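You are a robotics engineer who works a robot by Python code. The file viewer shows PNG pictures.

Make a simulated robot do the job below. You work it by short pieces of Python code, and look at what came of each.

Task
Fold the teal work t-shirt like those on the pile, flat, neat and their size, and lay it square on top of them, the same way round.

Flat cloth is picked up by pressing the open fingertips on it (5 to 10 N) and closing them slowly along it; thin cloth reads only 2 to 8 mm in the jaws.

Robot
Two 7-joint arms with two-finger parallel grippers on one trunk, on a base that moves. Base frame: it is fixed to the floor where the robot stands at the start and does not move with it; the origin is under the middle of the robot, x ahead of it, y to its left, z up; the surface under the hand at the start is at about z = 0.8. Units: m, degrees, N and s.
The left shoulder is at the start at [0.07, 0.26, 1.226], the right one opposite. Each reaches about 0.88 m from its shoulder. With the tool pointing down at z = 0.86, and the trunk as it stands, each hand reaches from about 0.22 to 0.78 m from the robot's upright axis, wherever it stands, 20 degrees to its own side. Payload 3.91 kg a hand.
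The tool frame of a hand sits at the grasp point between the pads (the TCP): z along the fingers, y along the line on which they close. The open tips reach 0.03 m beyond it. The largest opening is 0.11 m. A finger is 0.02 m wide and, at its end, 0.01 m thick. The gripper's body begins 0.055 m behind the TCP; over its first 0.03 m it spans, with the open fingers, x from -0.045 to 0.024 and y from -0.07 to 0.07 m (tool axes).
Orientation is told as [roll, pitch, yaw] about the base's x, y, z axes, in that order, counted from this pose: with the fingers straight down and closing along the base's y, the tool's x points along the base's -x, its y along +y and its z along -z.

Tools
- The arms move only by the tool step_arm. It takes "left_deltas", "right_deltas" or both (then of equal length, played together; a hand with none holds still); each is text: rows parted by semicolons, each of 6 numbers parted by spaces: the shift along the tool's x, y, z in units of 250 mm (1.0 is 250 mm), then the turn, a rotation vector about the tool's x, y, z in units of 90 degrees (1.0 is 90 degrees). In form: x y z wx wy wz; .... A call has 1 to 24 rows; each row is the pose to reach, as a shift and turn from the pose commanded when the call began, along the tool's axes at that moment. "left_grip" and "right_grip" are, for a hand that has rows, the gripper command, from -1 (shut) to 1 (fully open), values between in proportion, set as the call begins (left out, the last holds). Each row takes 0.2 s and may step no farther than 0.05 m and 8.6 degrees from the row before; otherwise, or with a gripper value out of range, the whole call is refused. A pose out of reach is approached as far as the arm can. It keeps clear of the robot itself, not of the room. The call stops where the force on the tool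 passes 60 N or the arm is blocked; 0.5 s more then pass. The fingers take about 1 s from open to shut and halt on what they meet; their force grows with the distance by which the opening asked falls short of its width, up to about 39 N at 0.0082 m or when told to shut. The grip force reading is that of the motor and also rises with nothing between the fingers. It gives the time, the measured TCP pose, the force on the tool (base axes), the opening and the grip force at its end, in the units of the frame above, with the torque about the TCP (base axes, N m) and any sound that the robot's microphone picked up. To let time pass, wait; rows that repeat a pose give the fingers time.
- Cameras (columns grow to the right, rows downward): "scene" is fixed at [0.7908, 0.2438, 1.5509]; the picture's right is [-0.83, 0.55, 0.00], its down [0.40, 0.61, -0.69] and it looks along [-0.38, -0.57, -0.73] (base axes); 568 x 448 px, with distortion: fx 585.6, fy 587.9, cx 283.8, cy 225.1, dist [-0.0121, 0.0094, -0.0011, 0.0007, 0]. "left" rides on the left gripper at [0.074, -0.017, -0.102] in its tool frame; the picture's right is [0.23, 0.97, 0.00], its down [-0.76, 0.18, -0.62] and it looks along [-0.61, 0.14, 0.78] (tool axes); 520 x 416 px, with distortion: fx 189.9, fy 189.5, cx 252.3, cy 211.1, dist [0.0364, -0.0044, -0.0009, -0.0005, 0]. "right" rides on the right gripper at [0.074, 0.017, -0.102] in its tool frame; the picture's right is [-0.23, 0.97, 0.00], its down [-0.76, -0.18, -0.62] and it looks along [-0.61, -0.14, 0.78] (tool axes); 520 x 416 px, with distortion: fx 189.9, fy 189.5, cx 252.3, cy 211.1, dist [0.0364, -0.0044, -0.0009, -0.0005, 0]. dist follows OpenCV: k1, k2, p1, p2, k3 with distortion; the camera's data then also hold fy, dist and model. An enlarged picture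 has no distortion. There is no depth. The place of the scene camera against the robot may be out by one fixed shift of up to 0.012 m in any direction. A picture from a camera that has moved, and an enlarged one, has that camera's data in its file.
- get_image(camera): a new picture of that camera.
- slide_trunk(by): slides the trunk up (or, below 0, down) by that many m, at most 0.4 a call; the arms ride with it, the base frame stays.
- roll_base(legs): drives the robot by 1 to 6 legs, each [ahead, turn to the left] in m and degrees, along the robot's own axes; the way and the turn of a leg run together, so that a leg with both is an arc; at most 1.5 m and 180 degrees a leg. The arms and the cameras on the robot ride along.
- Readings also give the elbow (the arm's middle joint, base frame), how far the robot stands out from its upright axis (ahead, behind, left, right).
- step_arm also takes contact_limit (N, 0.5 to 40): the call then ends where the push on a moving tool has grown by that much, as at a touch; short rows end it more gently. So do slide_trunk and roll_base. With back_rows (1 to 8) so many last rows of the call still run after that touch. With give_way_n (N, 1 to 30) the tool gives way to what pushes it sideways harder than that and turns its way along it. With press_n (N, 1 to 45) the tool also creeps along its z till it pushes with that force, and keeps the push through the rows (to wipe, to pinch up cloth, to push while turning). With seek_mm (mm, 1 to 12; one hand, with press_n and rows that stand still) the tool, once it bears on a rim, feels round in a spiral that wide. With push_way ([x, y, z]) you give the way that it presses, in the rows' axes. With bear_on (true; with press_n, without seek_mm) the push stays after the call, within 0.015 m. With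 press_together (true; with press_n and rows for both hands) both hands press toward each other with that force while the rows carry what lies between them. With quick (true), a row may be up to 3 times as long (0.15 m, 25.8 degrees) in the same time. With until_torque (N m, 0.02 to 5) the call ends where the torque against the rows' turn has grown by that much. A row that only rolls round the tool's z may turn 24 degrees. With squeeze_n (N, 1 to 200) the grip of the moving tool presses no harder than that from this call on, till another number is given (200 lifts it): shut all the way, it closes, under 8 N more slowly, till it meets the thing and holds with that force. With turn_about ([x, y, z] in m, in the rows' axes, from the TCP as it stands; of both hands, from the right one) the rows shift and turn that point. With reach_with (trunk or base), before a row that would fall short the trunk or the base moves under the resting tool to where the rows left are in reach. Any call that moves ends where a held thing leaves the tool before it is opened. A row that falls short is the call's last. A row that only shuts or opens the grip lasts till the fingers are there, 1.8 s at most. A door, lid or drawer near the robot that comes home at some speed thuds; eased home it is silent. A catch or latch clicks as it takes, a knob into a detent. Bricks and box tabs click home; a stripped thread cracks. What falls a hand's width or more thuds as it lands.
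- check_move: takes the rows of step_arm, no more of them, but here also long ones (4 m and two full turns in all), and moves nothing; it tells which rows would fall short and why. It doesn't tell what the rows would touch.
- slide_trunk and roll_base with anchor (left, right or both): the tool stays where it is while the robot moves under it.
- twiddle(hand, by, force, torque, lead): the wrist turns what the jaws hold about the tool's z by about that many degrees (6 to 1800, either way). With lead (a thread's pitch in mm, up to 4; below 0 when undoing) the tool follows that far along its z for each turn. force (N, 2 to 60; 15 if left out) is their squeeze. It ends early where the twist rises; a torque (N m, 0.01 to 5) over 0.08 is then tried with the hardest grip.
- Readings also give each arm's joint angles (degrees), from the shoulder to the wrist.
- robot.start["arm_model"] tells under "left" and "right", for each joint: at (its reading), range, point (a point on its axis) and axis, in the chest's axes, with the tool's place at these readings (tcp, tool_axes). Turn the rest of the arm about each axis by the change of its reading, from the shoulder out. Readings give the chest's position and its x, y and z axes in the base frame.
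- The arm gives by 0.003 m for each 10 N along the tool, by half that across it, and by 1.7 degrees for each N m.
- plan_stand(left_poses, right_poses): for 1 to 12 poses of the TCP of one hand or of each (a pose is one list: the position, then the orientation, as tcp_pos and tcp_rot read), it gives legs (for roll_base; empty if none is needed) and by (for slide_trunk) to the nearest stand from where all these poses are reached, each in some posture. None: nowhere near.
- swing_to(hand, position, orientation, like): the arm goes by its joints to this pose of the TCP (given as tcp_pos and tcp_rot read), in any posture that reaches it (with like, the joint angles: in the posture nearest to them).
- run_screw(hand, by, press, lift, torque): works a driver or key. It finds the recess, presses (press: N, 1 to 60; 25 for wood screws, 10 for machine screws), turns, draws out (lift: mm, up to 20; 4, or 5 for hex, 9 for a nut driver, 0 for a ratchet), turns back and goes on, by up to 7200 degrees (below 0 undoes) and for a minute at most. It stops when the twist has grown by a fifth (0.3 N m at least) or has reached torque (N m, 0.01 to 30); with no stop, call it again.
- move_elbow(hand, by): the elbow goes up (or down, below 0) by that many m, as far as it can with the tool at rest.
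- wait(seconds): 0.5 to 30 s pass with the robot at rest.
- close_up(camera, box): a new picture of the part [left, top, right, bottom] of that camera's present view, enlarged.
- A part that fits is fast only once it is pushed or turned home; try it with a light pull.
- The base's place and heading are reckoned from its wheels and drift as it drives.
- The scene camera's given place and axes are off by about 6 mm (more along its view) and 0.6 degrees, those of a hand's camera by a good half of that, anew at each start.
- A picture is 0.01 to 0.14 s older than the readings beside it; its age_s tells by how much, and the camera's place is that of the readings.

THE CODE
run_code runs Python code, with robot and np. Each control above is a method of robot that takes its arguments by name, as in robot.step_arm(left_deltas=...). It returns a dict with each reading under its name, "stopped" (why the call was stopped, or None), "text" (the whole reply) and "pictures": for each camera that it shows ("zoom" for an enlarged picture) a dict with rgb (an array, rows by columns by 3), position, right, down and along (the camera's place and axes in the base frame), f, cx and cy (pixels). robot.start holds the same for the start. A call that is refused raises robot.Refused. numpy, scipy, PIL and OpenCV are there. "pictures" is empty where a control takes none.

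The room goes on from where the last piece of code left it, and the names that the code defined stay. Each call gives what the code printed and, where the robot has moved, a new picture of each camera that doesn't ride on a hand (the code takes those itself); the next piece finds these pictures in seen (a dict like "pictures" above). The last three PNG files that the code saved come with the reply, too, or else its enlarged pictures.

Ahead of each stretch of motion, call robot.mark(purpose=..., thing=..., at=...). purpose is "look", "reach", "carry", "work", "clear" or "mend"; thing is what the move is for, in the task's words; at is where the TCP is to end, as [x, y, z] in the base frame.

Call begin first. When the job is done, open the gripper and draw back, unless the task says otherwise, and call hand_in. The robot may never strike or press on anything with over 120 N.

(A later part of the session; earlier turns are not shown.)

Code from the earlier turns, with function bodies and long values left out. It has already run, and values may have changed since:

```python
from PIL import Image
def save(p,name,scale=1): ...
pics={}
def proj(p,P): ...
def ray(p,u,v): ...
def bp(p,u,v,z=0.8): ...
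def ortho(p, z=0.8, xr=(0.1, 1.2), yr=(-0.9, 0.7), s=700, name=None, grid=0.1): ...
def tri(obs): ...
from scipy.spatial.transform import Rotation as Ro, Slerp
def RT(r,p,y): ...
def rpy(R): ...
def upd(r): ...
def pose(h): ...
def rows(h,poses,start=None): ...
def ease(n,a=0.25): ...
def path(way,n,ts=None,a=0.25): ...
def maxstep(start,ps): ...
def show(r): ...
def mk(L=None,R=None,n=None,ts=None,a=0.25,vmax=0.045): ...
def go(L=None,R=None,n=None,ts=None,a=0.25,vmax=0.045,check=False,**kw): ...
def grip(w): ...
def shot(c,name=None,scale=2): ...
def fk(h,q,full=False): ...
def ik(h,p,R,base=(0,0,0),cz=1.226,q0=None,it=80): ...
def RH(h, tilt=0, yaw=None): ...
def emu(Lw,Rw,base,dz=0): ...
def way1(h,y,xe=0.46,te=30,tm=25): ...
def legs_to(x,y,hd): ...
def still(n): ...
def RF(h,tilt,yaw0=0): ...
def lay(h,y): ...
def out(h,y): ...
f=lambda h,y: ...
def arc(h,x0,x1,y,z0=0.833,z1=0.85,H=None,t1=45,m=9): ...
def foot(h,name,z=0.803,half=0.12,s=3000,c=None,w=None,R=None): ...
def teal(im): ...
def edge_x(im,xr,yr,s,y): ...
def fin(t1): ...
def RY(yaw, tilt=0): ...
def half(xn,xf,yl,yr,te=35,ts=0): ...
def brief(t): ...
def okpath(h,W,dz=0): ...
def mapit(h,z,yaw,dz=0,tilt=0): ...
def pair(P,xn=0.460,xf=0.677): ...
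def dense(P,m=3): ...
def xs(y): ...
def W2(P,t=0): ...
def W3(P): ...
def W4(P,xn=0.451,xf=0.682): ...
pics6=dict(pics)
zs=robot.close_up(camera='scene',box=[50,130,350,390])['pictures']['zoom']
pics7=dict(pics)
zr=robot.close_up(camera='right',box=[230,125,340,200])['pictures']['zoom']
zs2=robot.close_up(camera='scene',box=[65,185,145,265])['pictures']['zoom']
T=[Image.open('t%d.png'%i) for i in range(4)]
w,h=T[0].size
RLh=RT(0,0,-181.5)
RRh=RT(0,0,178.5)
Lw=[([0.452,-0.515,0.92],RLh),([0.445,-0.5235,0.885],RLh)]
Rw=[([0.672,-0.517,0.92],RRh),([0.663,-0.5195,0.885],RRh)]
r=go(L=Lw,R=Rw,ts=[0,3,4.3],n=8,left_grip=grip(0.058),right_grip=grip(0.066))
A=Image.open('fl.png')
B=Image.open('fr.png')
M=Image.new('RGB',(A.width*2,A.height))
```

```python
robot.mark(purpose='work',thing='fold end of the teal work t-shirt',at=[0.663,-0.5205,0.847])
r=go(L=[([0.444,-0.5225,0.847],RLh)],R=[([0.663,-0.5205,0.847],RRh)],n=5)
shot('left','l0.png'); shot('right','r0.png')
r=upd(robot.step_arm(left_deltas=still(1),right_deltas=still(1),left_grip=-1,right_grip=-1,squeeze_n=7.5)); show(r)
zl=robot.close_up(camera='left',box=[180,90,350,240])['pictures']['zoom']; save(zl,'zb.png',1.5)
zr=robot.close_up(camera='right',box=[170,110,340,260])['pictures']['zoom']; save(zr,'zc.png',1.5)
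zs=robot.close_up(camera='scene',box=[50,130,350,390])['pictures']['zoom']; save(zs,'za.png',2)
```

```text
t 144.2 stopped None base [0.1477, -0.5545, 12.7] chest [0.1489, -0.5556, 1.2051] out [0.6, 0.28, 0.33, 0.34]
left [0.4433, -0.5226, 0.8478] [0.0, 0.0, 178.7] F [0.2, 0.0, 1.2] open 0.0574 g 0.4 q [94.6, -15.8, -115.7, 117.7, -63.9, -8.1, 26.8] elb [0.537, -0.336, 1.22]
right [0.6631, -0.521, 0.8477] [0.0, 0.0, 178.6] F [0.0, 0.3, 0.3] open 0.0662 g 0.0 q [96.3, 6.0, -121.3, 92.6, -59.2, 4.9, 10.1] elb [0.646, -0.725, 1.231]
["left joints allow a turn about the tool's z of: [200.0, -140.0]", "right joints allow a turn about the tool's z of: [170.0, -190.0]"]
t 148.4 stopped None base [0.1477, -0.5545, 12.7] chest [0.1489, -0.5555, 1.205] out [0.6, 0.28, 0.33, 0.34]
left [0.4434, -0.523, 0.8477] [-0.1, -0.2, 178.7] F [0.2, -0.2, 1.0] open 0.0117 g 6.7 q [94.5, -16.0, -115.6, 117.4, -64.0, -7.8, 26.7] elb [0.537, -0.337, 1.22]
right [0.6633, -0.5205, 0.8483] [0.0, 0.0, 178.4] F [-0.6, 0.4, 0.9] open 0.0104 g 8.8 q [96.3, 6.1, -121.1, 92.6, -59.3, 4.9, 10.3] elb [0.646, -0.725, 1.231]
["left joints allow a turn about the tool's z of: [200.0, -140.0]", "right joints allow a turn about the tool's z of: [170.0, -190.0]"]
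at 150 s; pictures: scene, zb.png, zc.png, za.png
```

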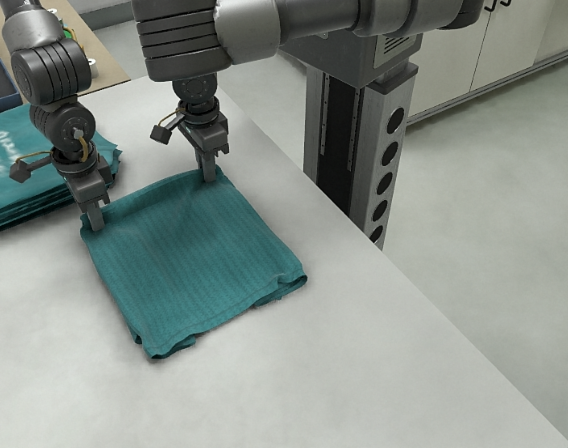

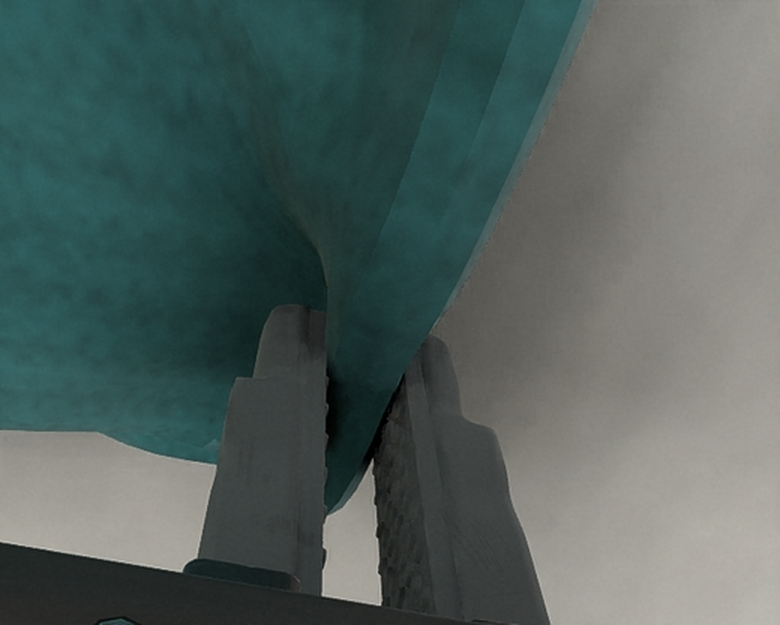

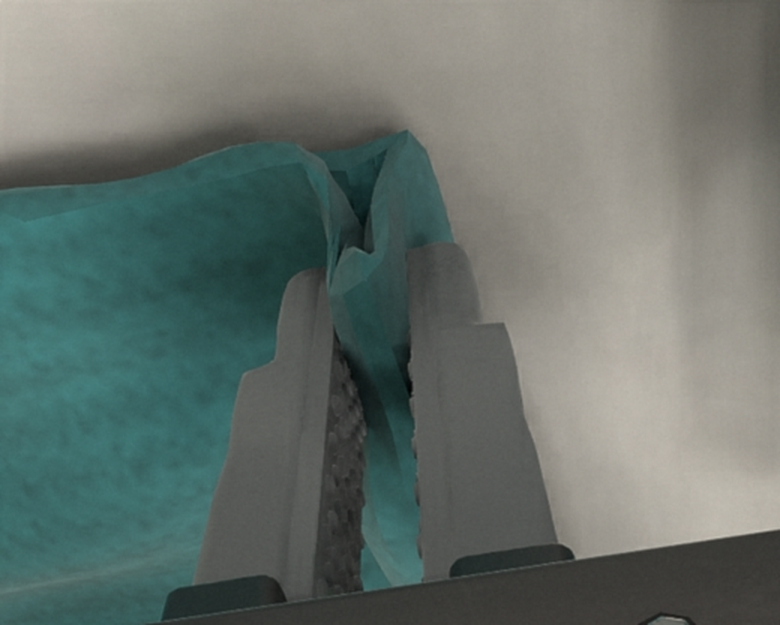

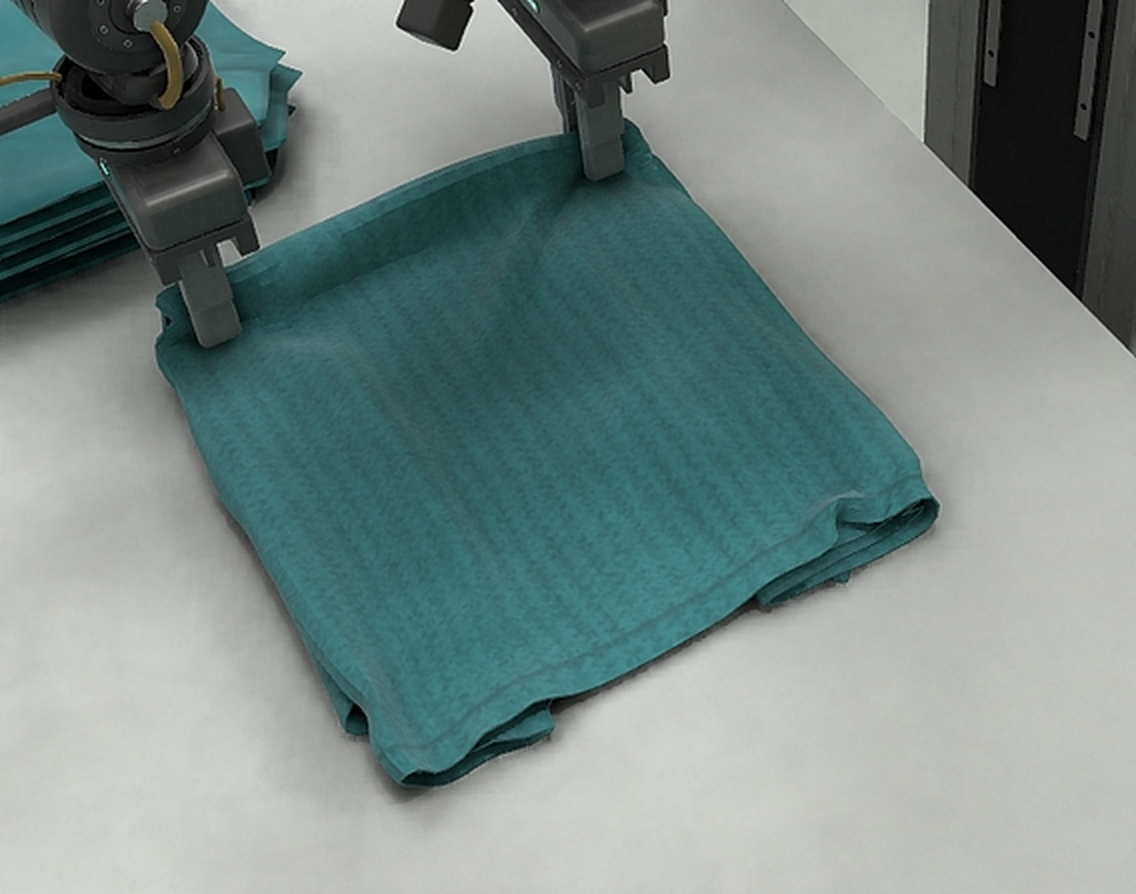

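```python
robot.mark(purpose='carry',thing='folded teal work t-shirt',at=[0.666,-0.50,1.245])
Lw=[([0.443,-0.521,0.875],RLh),([0.4425,-0.50,1.05],RLh),([0.4425,-0.495,1.245],RLh)]
Rw=[([0.6637,-0.520,0.875],RRh),([0.666,-0.501,1.05],RRh),([0.6665,-0.498,1.245],RRh)]
go(L=Lw,R=Rw,ts=[0,1.2,5,9],n=18,a=0.3,check=True)
r=go(L=Lw,R=Rw,ts=[0,1.2,5,9],n=18,a=0.3,left_grip=-1,right_grip=-1,squeeze_n=25)
zs=robot.close_up(camera='scene',box=[0,0,300,260])['pictures']['zoom']; save(zs,'za.png',2)
shot('right','right.png'); shot('left','left.png')
```

```text
18 [[0.036, 0.129], [0.036, 0.043]] every row is in reach
t 153.7 stopped None base [0.1477, -0.5545, 12.7] chest [0.1492, -0.5556, 1.2053] out [0.61, 0.28, 0.33, 0.33]
left [0.4426, -0.4942, 1.2449] [0.1, 0.0, 178.4] F [0.9, -0.5, -0.8] open 0.0082 g 27.1 q [143.0, 4.1, -84.5, 113.8, -69.8, 50.8, 18.0] elb [0.382, -0.241, 1.51]
right [0.6669, -0.4982, 1.2445] [0.0, -0.1, 178.4] F [-0.9, 0.3, -0.7] open 0.008 g 24.6 q [142.5, -1.4, -123.8, 78.8, -68.8, 58.0, -1.0] elb [0.504, -0.707, 1.494]
["left joints allow a turn about the tool's z of: [200.0, -150.0]", "right joints allow a turn about the tool's z of: [180.0, -190.0]"]
at 155 s; pictures: scene, za.png, right.png, left.png
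```

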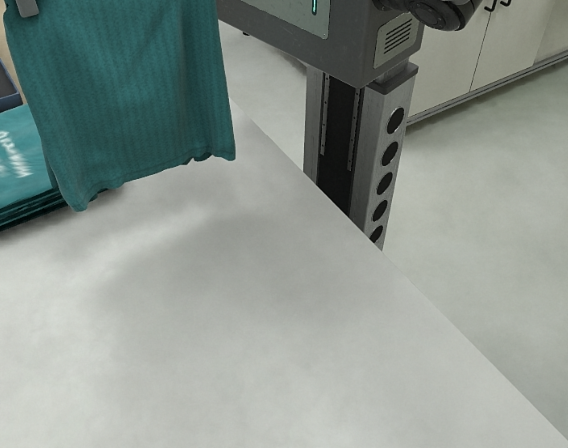

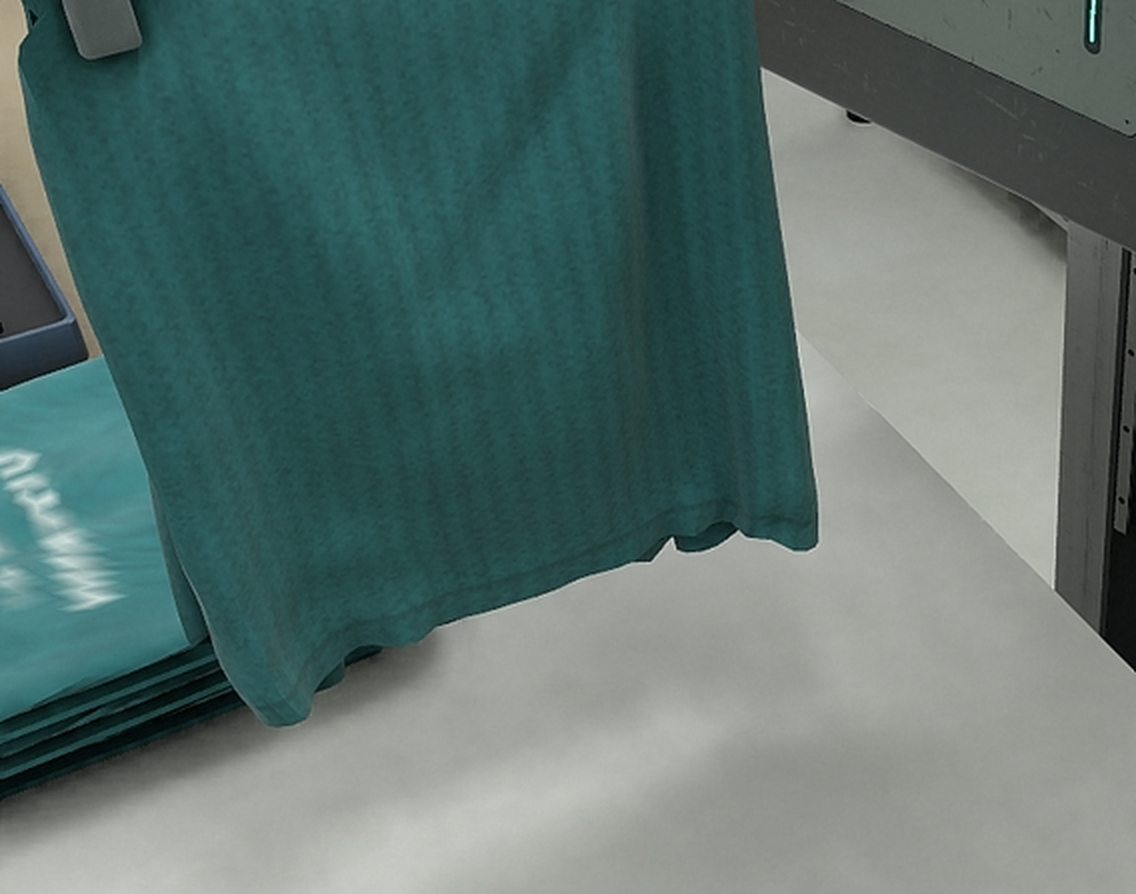

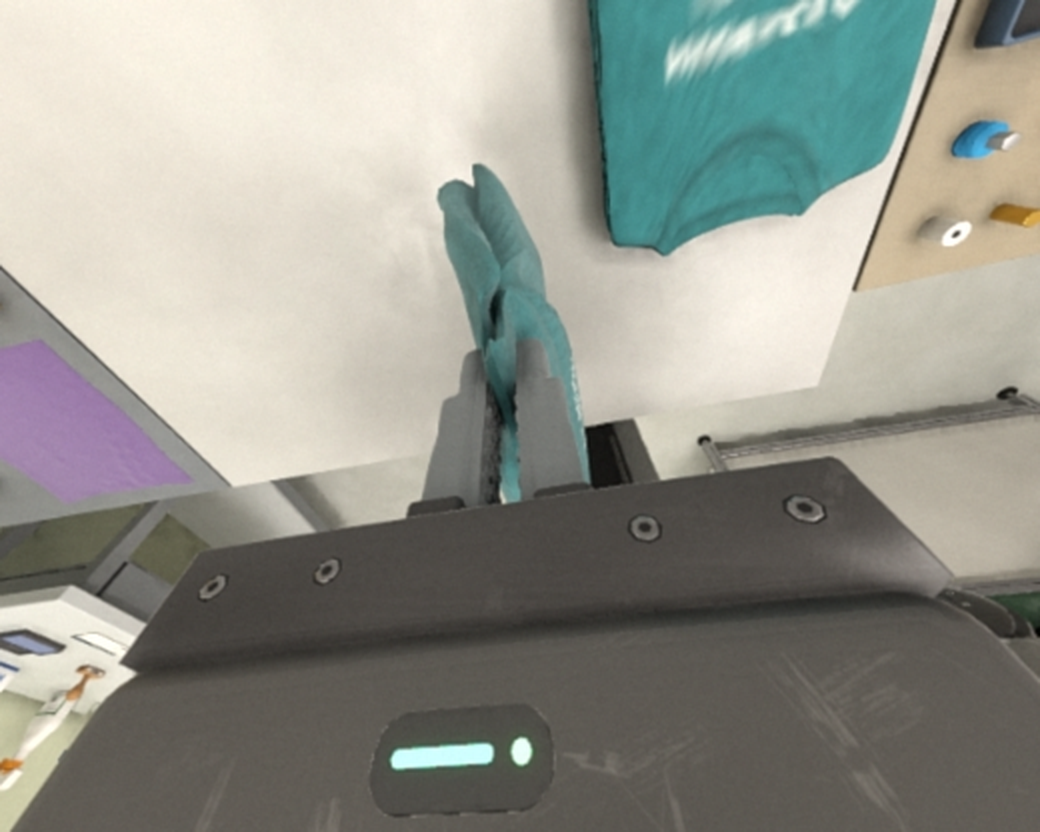

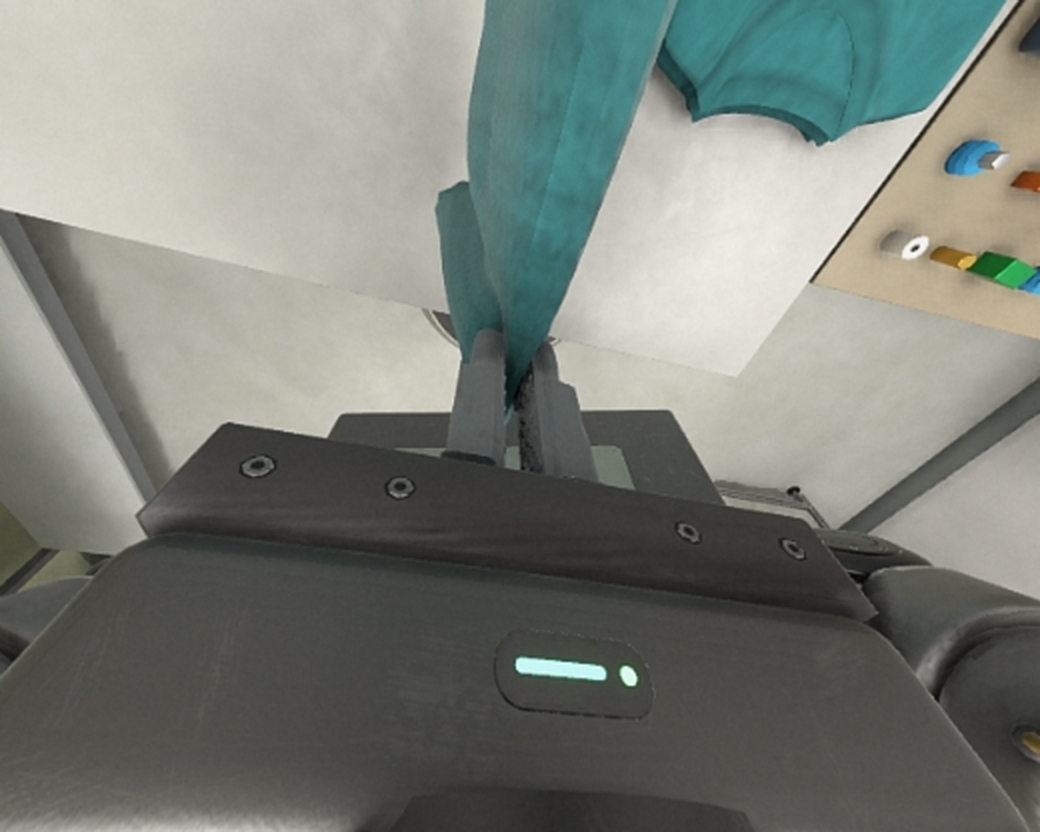

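```python
print('hem far',tri([(zs,280/2,724/2),(pics['right'],448/2,184/2)]))
print('shoulder far',tri([(zs,190/2,640/2),(pics['right'],476/2,165/2)]))
print('hem near',tri([(zs,808/2,549/2),(pics['left'],440/2,198/2)]))
def PW(cx,cy,z,ang,tilt=0,hw=0.1115):
    # ang: direction from the left hand to the right hand (deg); 0 = +x, -90 = -y
    u=np.array([np.cos(np.radians(ang)),np.sin(np.radians(ang)),0]); c=np.array([cx,cy,z])
    R=Ro.from_euler('y',-tilt,degrees=True).as_matrix()@RT(0,0,179.3+ang)
    return (c-hw*u,R),(c+hw*u,R)
def PP(Q):
    W=[PW(*q) for q in Q]; return [w[0] for w in W],[w[1] for w in W]
# after the base has turned to -8 deg
for cz in(0,0.06,0.12):
    Lw,Rw=PP([(0.55,-0.64,1.245,-22),(0.54,-0.69,1.245,-55),(0.52,-0.74,1.235,-85),(0.515,-0.746,1.19,-90),(0.515,-0.746,1.165,-90)])
    print(cz,brief(emu(Lw,Rw,(0.148,-0.5545,-8),cz)))
    for bx,hd in((0.245,-8),(0.26,-8),(0.26,-5)):
        Lw,Rw=PP([(0.55,-0.64,1.245,-22),(0.6,-0.7,1.2,-60),(0.62,-0.746,1.165,-90),(0.68,-0.746,1.15,-90),(0.78,-0.746,1.06,-90),(0.86,-0.746,0.96,-90),(0.89,-0.746,0.915,-90),(0.92,-0.746,0.91,-90),(0.95,-0.746,0.91,-90,10)])
        print('   ',bx,hd,brief(emu(Lw,Rw,(bx,-0.569,hd),cz)))
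```

```text
hem far (array([ 0.705 , -0.4516,  0.9169]), array([0.0002, 0.0002]))
shoulder far (array([ 0.7195, -0.4849,  0.9517]), array([0.005, 0.005]))
hem near (array([ 0.4453, -0.4307,  0.9116]), array([0.0028, 0.0028]))
0 every row is in reach
    0.245 -8 left : row 1, 8 (row 1: the arm would meet the robot's body; short by 0.006 m and 0.0 degrees; another posture of the arm reaches 
    0.26 -8 left : row 1, 2 (row 1: the arm would meet the robot's body; short by 0.02 m and 0.0 degrees; another posture of the arm reaches t
    0.26 -5 left : row 1, 2, 8 (row 1: the arm would meet the robot's body; short by 0.025 m and 1.0 degrees; another posture of the arm reach
0.06 every row is in reach
    0.245 -8 left : row 1, 8, 9 (row 1: the arm would meet the robot's body; short by 0.01 m and 0.0 degrees; another posture of the arm reache | right : row 8 (row 8: joint 3 at its end ; short by 0.006 m and 0.0 degrees; another posture of the arm reaches the last pose
    0.26 -8 left : row 1, 2 (row 1: the arm would meet the robot's body; short by 0.026 m and 0.0 degrees; another posture of the arm reaches 
    0.26 -5 left : row 1, 2, 8, 9 (row 1: the arm would meet the robot's body; short by 0.037 m and 1.0 degrees; another posture of the arm re
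0.12 every row is in reach
    0.245 -8 left : row 8, 9 (row 8: joint 3 at its end ; short by 0.03 m and 0.0 degrees; another posture of the arm reaches the last pose | right : row 8, 9 (row 8: joint 3 at its end ; short by 0.019 m and 0.0 degrees; another posture of the arm reaches the last pose
    0.26 -8 left : row 1, 8, 9 (row 1: the arm would meet the robot's body; short by 0.035 m and 0.0 degrees; another posture of the arm reach | right : row 8 (row 8: joint 3 at its end ; short by 0.004 m and 0.0 degrees; another posture of the arm reaches the last pose
    0.26 -5 left : row 1, 8, 9 (row 1: the arm would meet the robot's body; short by 0.041 m and 1.0 degrees; another posture of the arm reach
at 155 s; pictures: scene
```

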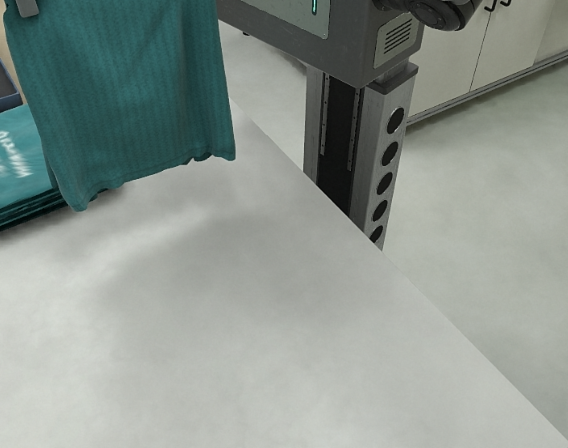

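```python
robot.mark(purpose='carry',thing='folded teal work t-shirt',at=[0.54,-0.857,1.225])
r=upd(robot.roll_base(legs=[[0.05,-20.7]])); show(r)
pl,_=pose('left');pr,_=pose('right'); c=(pl+pr)/2; ang=np.degrees(np.arctan2(pr[1]-pl[1],pr[0]-pl[0])); hw=np.linalg.norm(pr-pl)/2
print(c,ang,hw)
Q=[(c[0]+(0.545-c[0])*s,c[1]+(-0.746-c[1])*s,1.245-0.015*s*s,ang+(-90-ang)*s,0,hw) for s in np.linspace(0,1,7)[1:]]
Lw,Rw=PP(Q)
go(L=Lw,R=Rw,ts=np.arange(7),n=16,a=0.35,check=True)
```

```text
t 156.6 stopped None base [0.1963, -0.5513, -8.1] chest [0.1996, -0.5543, 1.2052] out [0.61, 0.28, 0.33, 0.33]
left [0.4958, -0.6008, 1.2441] [0.0, -0.1, 157.7] F [0.4, -0.8, -0.7] open 0.008 g 26.2 q [143.0, 4.1, -84.5, 113.9, -69.8, 50.7, 18.2] elb [0.528, -0.342, 1.51]
right [0.7037, -0.6839, 1.2437] [0.0, -0.1, 157.8] F [-0.6, 0.5, -0.9] open 0.0078 g 23.6 q [142.5, -1.3, -123.6, 79.0, -68.8, 57.8, -0.9] elb [0.477, -0.822, 1.494]
[ 0.59975 -0.64235  1.2439 ] -21.78715325884977 0.11194661674208826
16 [[0.009, 6.395], [0.023, 6.395]] every row is in reach
at 157 s; pictures: scene
```

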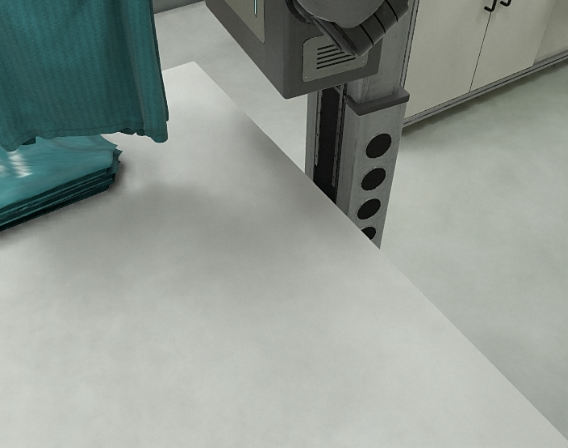

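```python
p=shot('scene','s.png'); shot('left','l.png'); shot('right','r.png')
go(L=Lw,R=Rw,ts=np.arange(7),n=16,a=0.35,check=True)
```

```text
16 [[0.009, 6.395], [0.023, 6.395]] every row is in reach
at 158 s; pictures: scene, s.png, l.png, r.png
```

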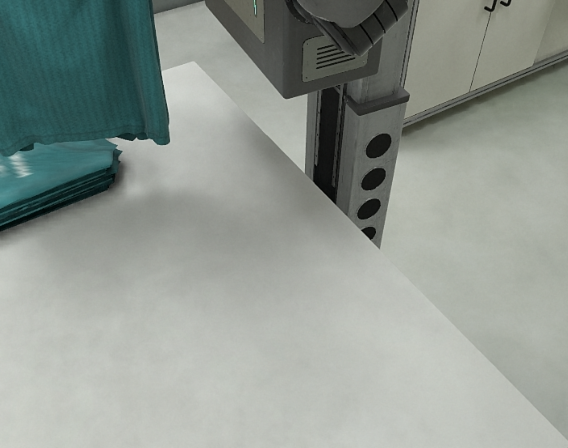

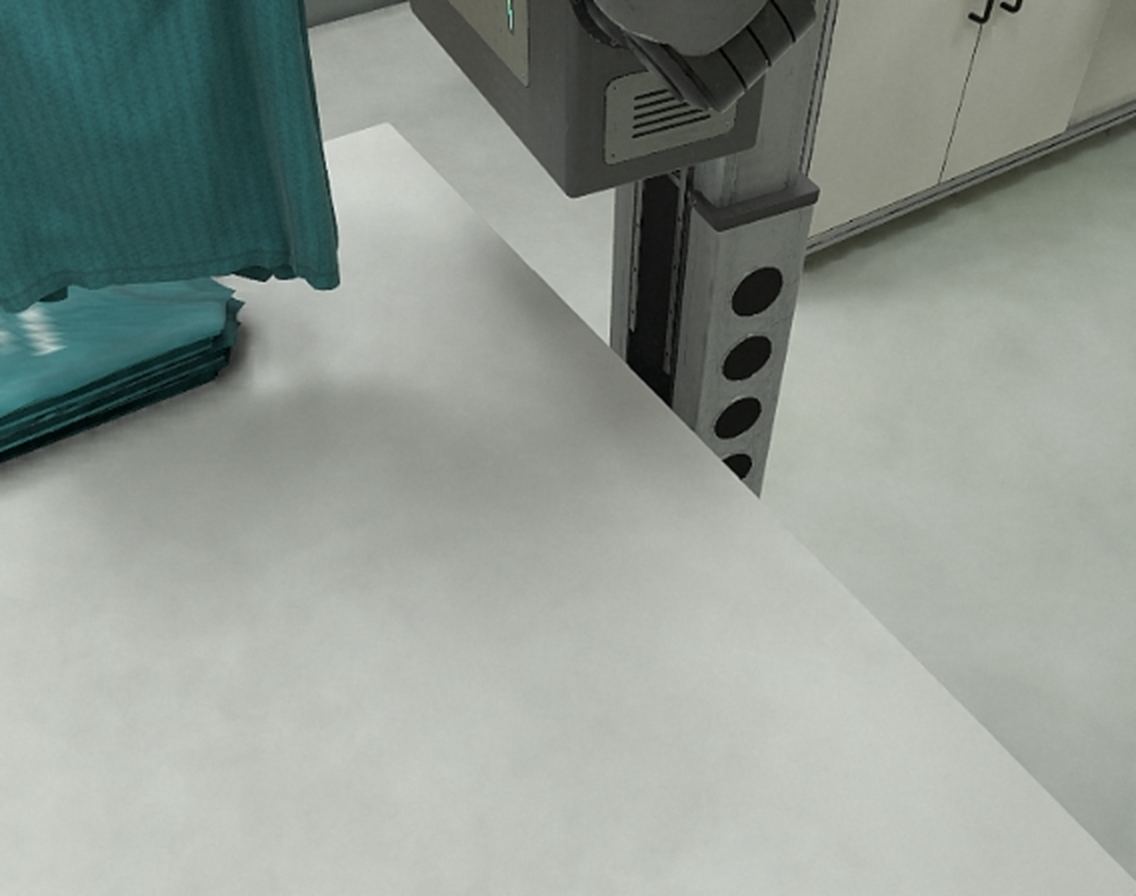

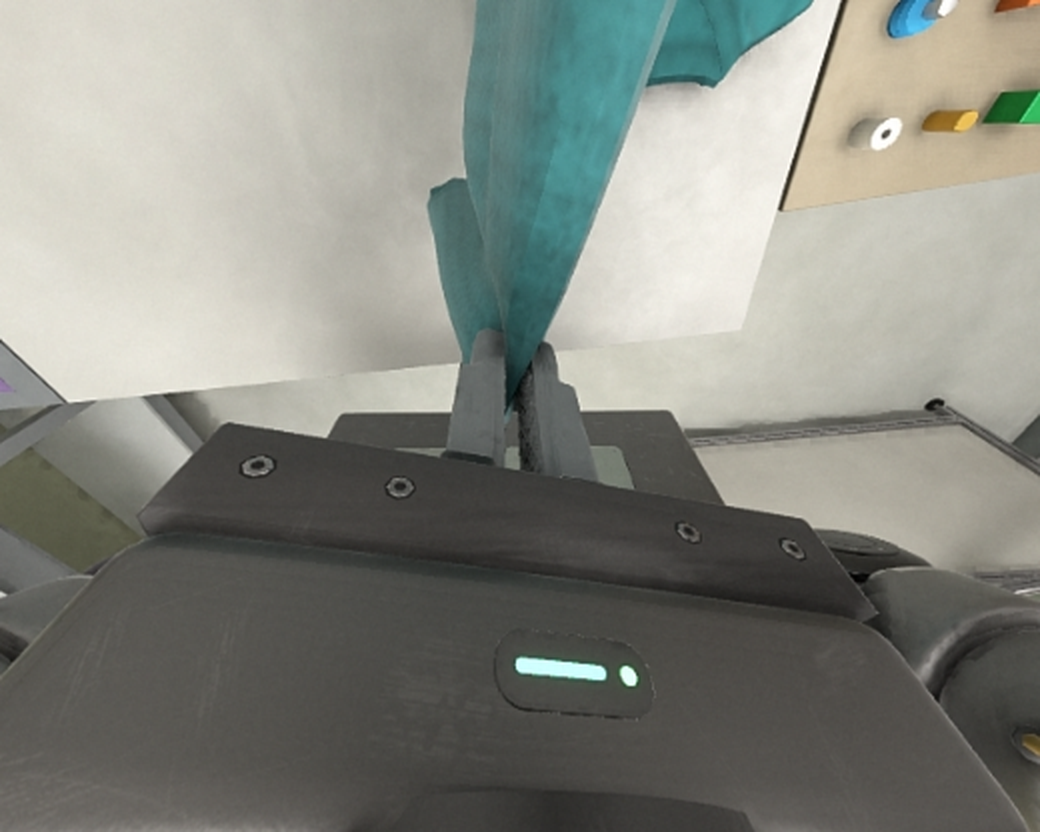

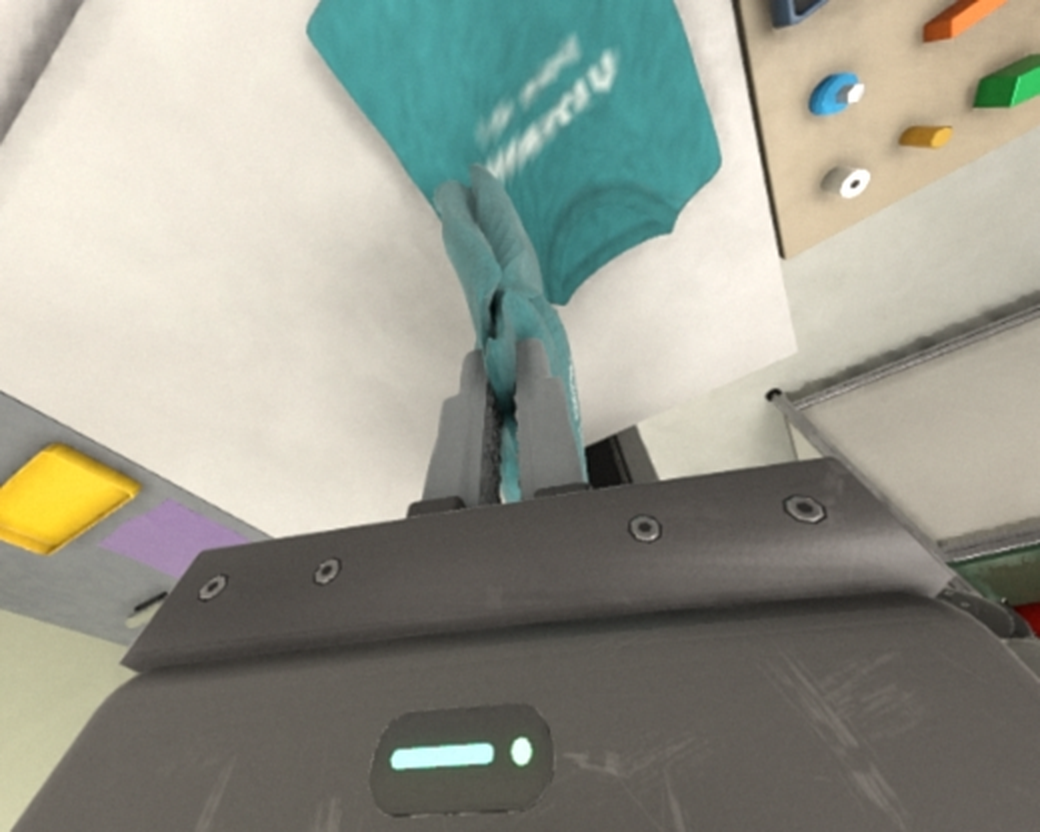

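```python
robot.mark(purpose='carry',thing='teal work t-shirt',at=[0.545,-0.634,1.23])
r=go(L=Lw,R=Rw,ts=np.arange(7),n=16,a=0.35)
p=shot('scene','s.png'); shot('left','l.png'); shot('right','r.png')
```

```text
t 162.1 stopped None base [0.1963, -0.5513, -8.1] chest [0.1988, -0.5538, 1.2057] out [0.44, 0.28, 0.32, 0.53]
left [0.5441, -0.6337, 1.2301] [-0.3, 0.0, 89.5] F [-0.2, -1.4, -0.8] open 0.0078 g 25.9 q [144.7, -0.8, -97.2, 104.5, -63.8, 50.0, -58.4] elb [0.519, -0.373, 1.512]
right [0.5436, -0.8572, 1.2304] [-0.2, -0.1, 89.4] F [0.1, 0.8, -0.6] open 0.0077 g 23.1 q [153.0, 35.4, -116.3, 122.9, -74.4, 48.6, 74.7] elb [0.361, -1.038, 1.489]
["left joints allow a turn about the tool's z of: [120.0, -230.0]", "right joints allow a turn about the tool's z of: [90.0, -250.0]"]
at 162 s; pictures: scene, s.png, l.png, r.png
```

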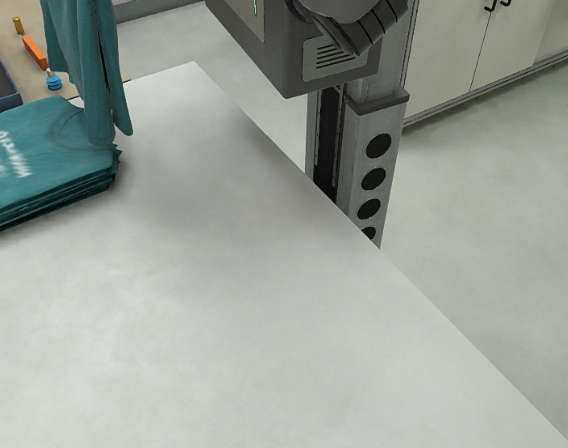

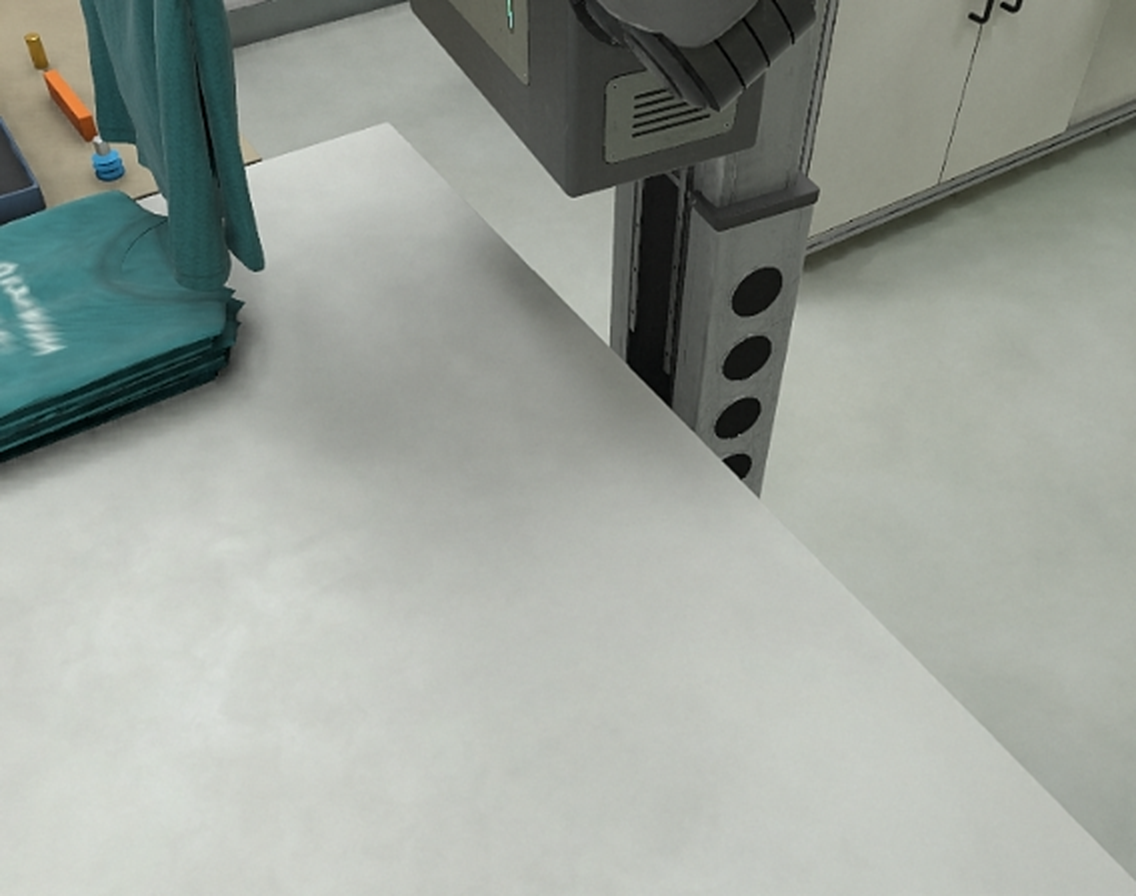

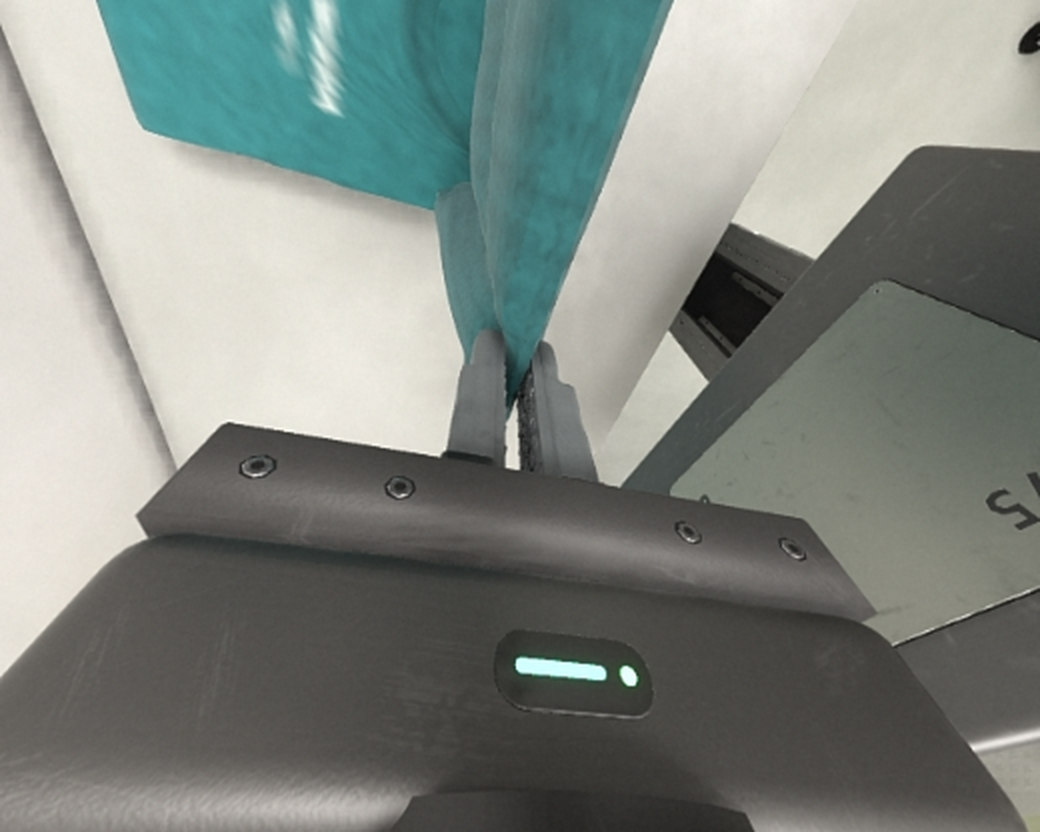

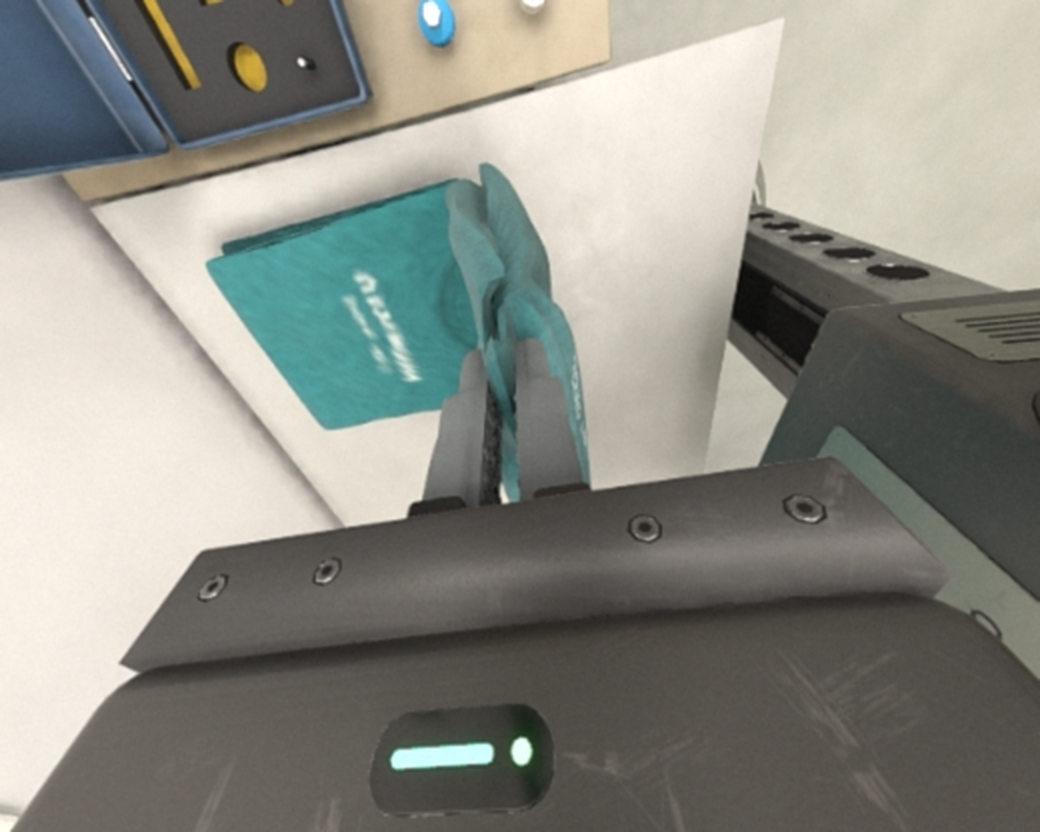

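```python
def cu(cam,box,name):
    z=robot.close_up(camera=cam,box=box)['pictures']['zoom']; save(z,name); return z
zs=cu('scene',[0,40,170,210],'zs.png')
zl=cu('left',[40,0,280,160],'zl.png')
zr=cu('right',[90,60,300,230],'zr.png')
for z in (zs,zl,zr): print(z['rgb'].shape,z['position'])
```

```text
(447, 568, 3) [0.7909 0.2438 1.5509]
(417, 520, 3) [ 0.5605 -0.7078  1.3323]
(417, 520, 3) [ 0.5262 -0.9307  1.3326]
at 162 s; pictures: zs.png, zl.png, zr.png
```

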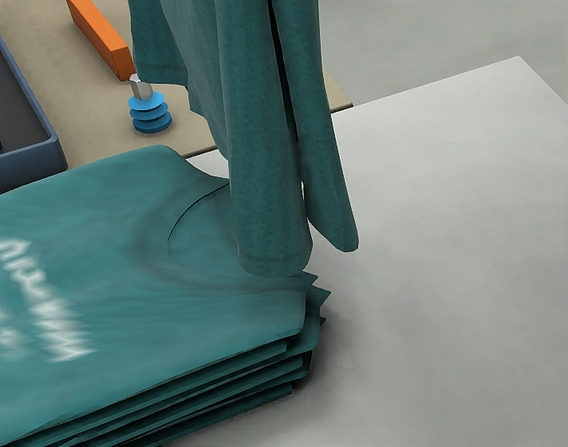

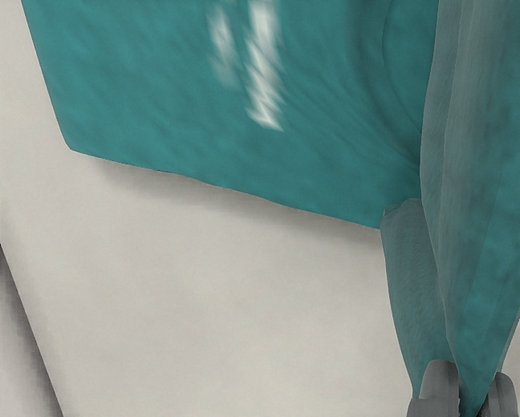

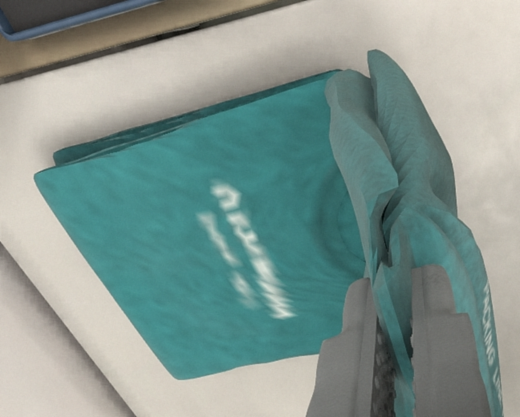

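```python
print('pile far-left',tri([(zl,72,149),(zr,178,379)]))
for z in (0.85,0.855,0.86):
    print(z,'far-left',bp(zl,72,149,z).round(4),bp(zr,178,379,z).round(4),'far-right',bp(zr,35,177,z).round(4))
    print('  left edge',[bp(zl,u,v,z).round(4)[:2] for u,v in((160,172),(260,197),(378,229))],[bp(zr,u,v,z).round(4)[:2] for u,v in((230,369),(318,354))])
    print('  right edge',[bp(zr,u,v,z).round(4)[:2] for u,v in((100,156),(185,126),(260,98),(335,71))])
    print('  scene: right shoulder',bp(zs,165,145,z).round(4),'left shoulder',bp(zs,303,327,z).round(4),'left edge',bp(zs,100,405,z).round(4))
print('hem L',tri([(zs,242,268),(zl,384,210)]))
print('hem R',tri([(zs,135,82),(zr,328,84)]))
ortho(pics['right'],0.857,(0.45,1.0),(-0.98,-0.52),1600,'o_r.png',0.05)
ortho(pics['left'],0.857,(0.45,1.0),(-0.98,-0.52),1600,'o_l.png',0.05);
```

```text
pile far-left (array([ 0.8996, -0.6157,  0.8582]), array([0.001, 0.001]))
0.85 far-left [ 0.9042 -0.614   0.85  ] [ 0.9073 -0.61    0.85  ] far-right [ 0.9096 -0.8767  0.85  ]
  left edge [array([ 0.829, -0.613]), array([ 0.7385, -0.6128]), array([ 0.6241, -0.6102])] [array([ 0.8326, -0.6093]), array([ 0.713 , -0.6053])]
  right edge [array([ 0.8353, -0.8785]), array([ 0.7427, -0.8827]), array([ 0.666 , -0.8873]), array([ 0.5944, -0.8908])]
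  scene: right shoulder [ 0.6101 -0.8718  0.85  ] left shoulder [ 0.6035 -0.6052  0.85  ] left edge [ 0.7447 -0.6053  0.85  ]
0.855 far-left [ 0.9006 -0.615   0.855 ] [ 0.9034 -0.6133  0.855 ] far-right [ 0.9057 -0.8772  0.855 ]
  left edge [array([ 0.8262, -0.614 ]), array([ 0.7366, -0.6138]), array([ 0.6235, -0.6113])] [array([ 0.8295, -0.6126]), array([ 0.7111, -0.6086])]
  right edge [array([ 0.8321, -0.879 ]), array([ 0.7405, -0.8832]), array([ 0.6645, -0.8877]), array([ 0.5936, -0.8913])]
  scene: right shoulder [ 0.6113 -0.8639  0.855 ] left shoulder [ 0.6048 -0.5992  0.855 ] left edge [ 0.745  -0.5993  0.855 ]
0.86 far-left [ 0.8971 -0.616   0.86  ] [ 0.8994 -0.6166  0.86  ] far-right [ 0.9017 -0.8778  0.86  ]
  left edge [array([ 0.8235, -0.615 ]), array([ 0.7348, -0.6148]), array([ 0.6228, -0.6123])] [array([ 0.8263, -0.6159]), array([ 0.7092, -0.612 ])]
  right edge [array([ 0.8289, -0.8796]), array([ 0.7383, -0.8837]), array([ 0.6631, -0.8882]), array([ 0.5929, -0.8917])]
  scene: right shoulder [ 0.6126 -0.8559  0.86  ] left shoulder [ 0.6061 -0.5931  0.86  ] left edge [ 0.7453 -0.5932  0.86  ]
hem L (array([ 0.6202, -0.6359,  0.8897]), array([0.0052, 0.0052]))
hem R (array([ 0.6048, -0.8896,  0.8964]), array([0.0089, 0.0089]))
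at 162 s; pictures: o_r.png, o_l.png
```

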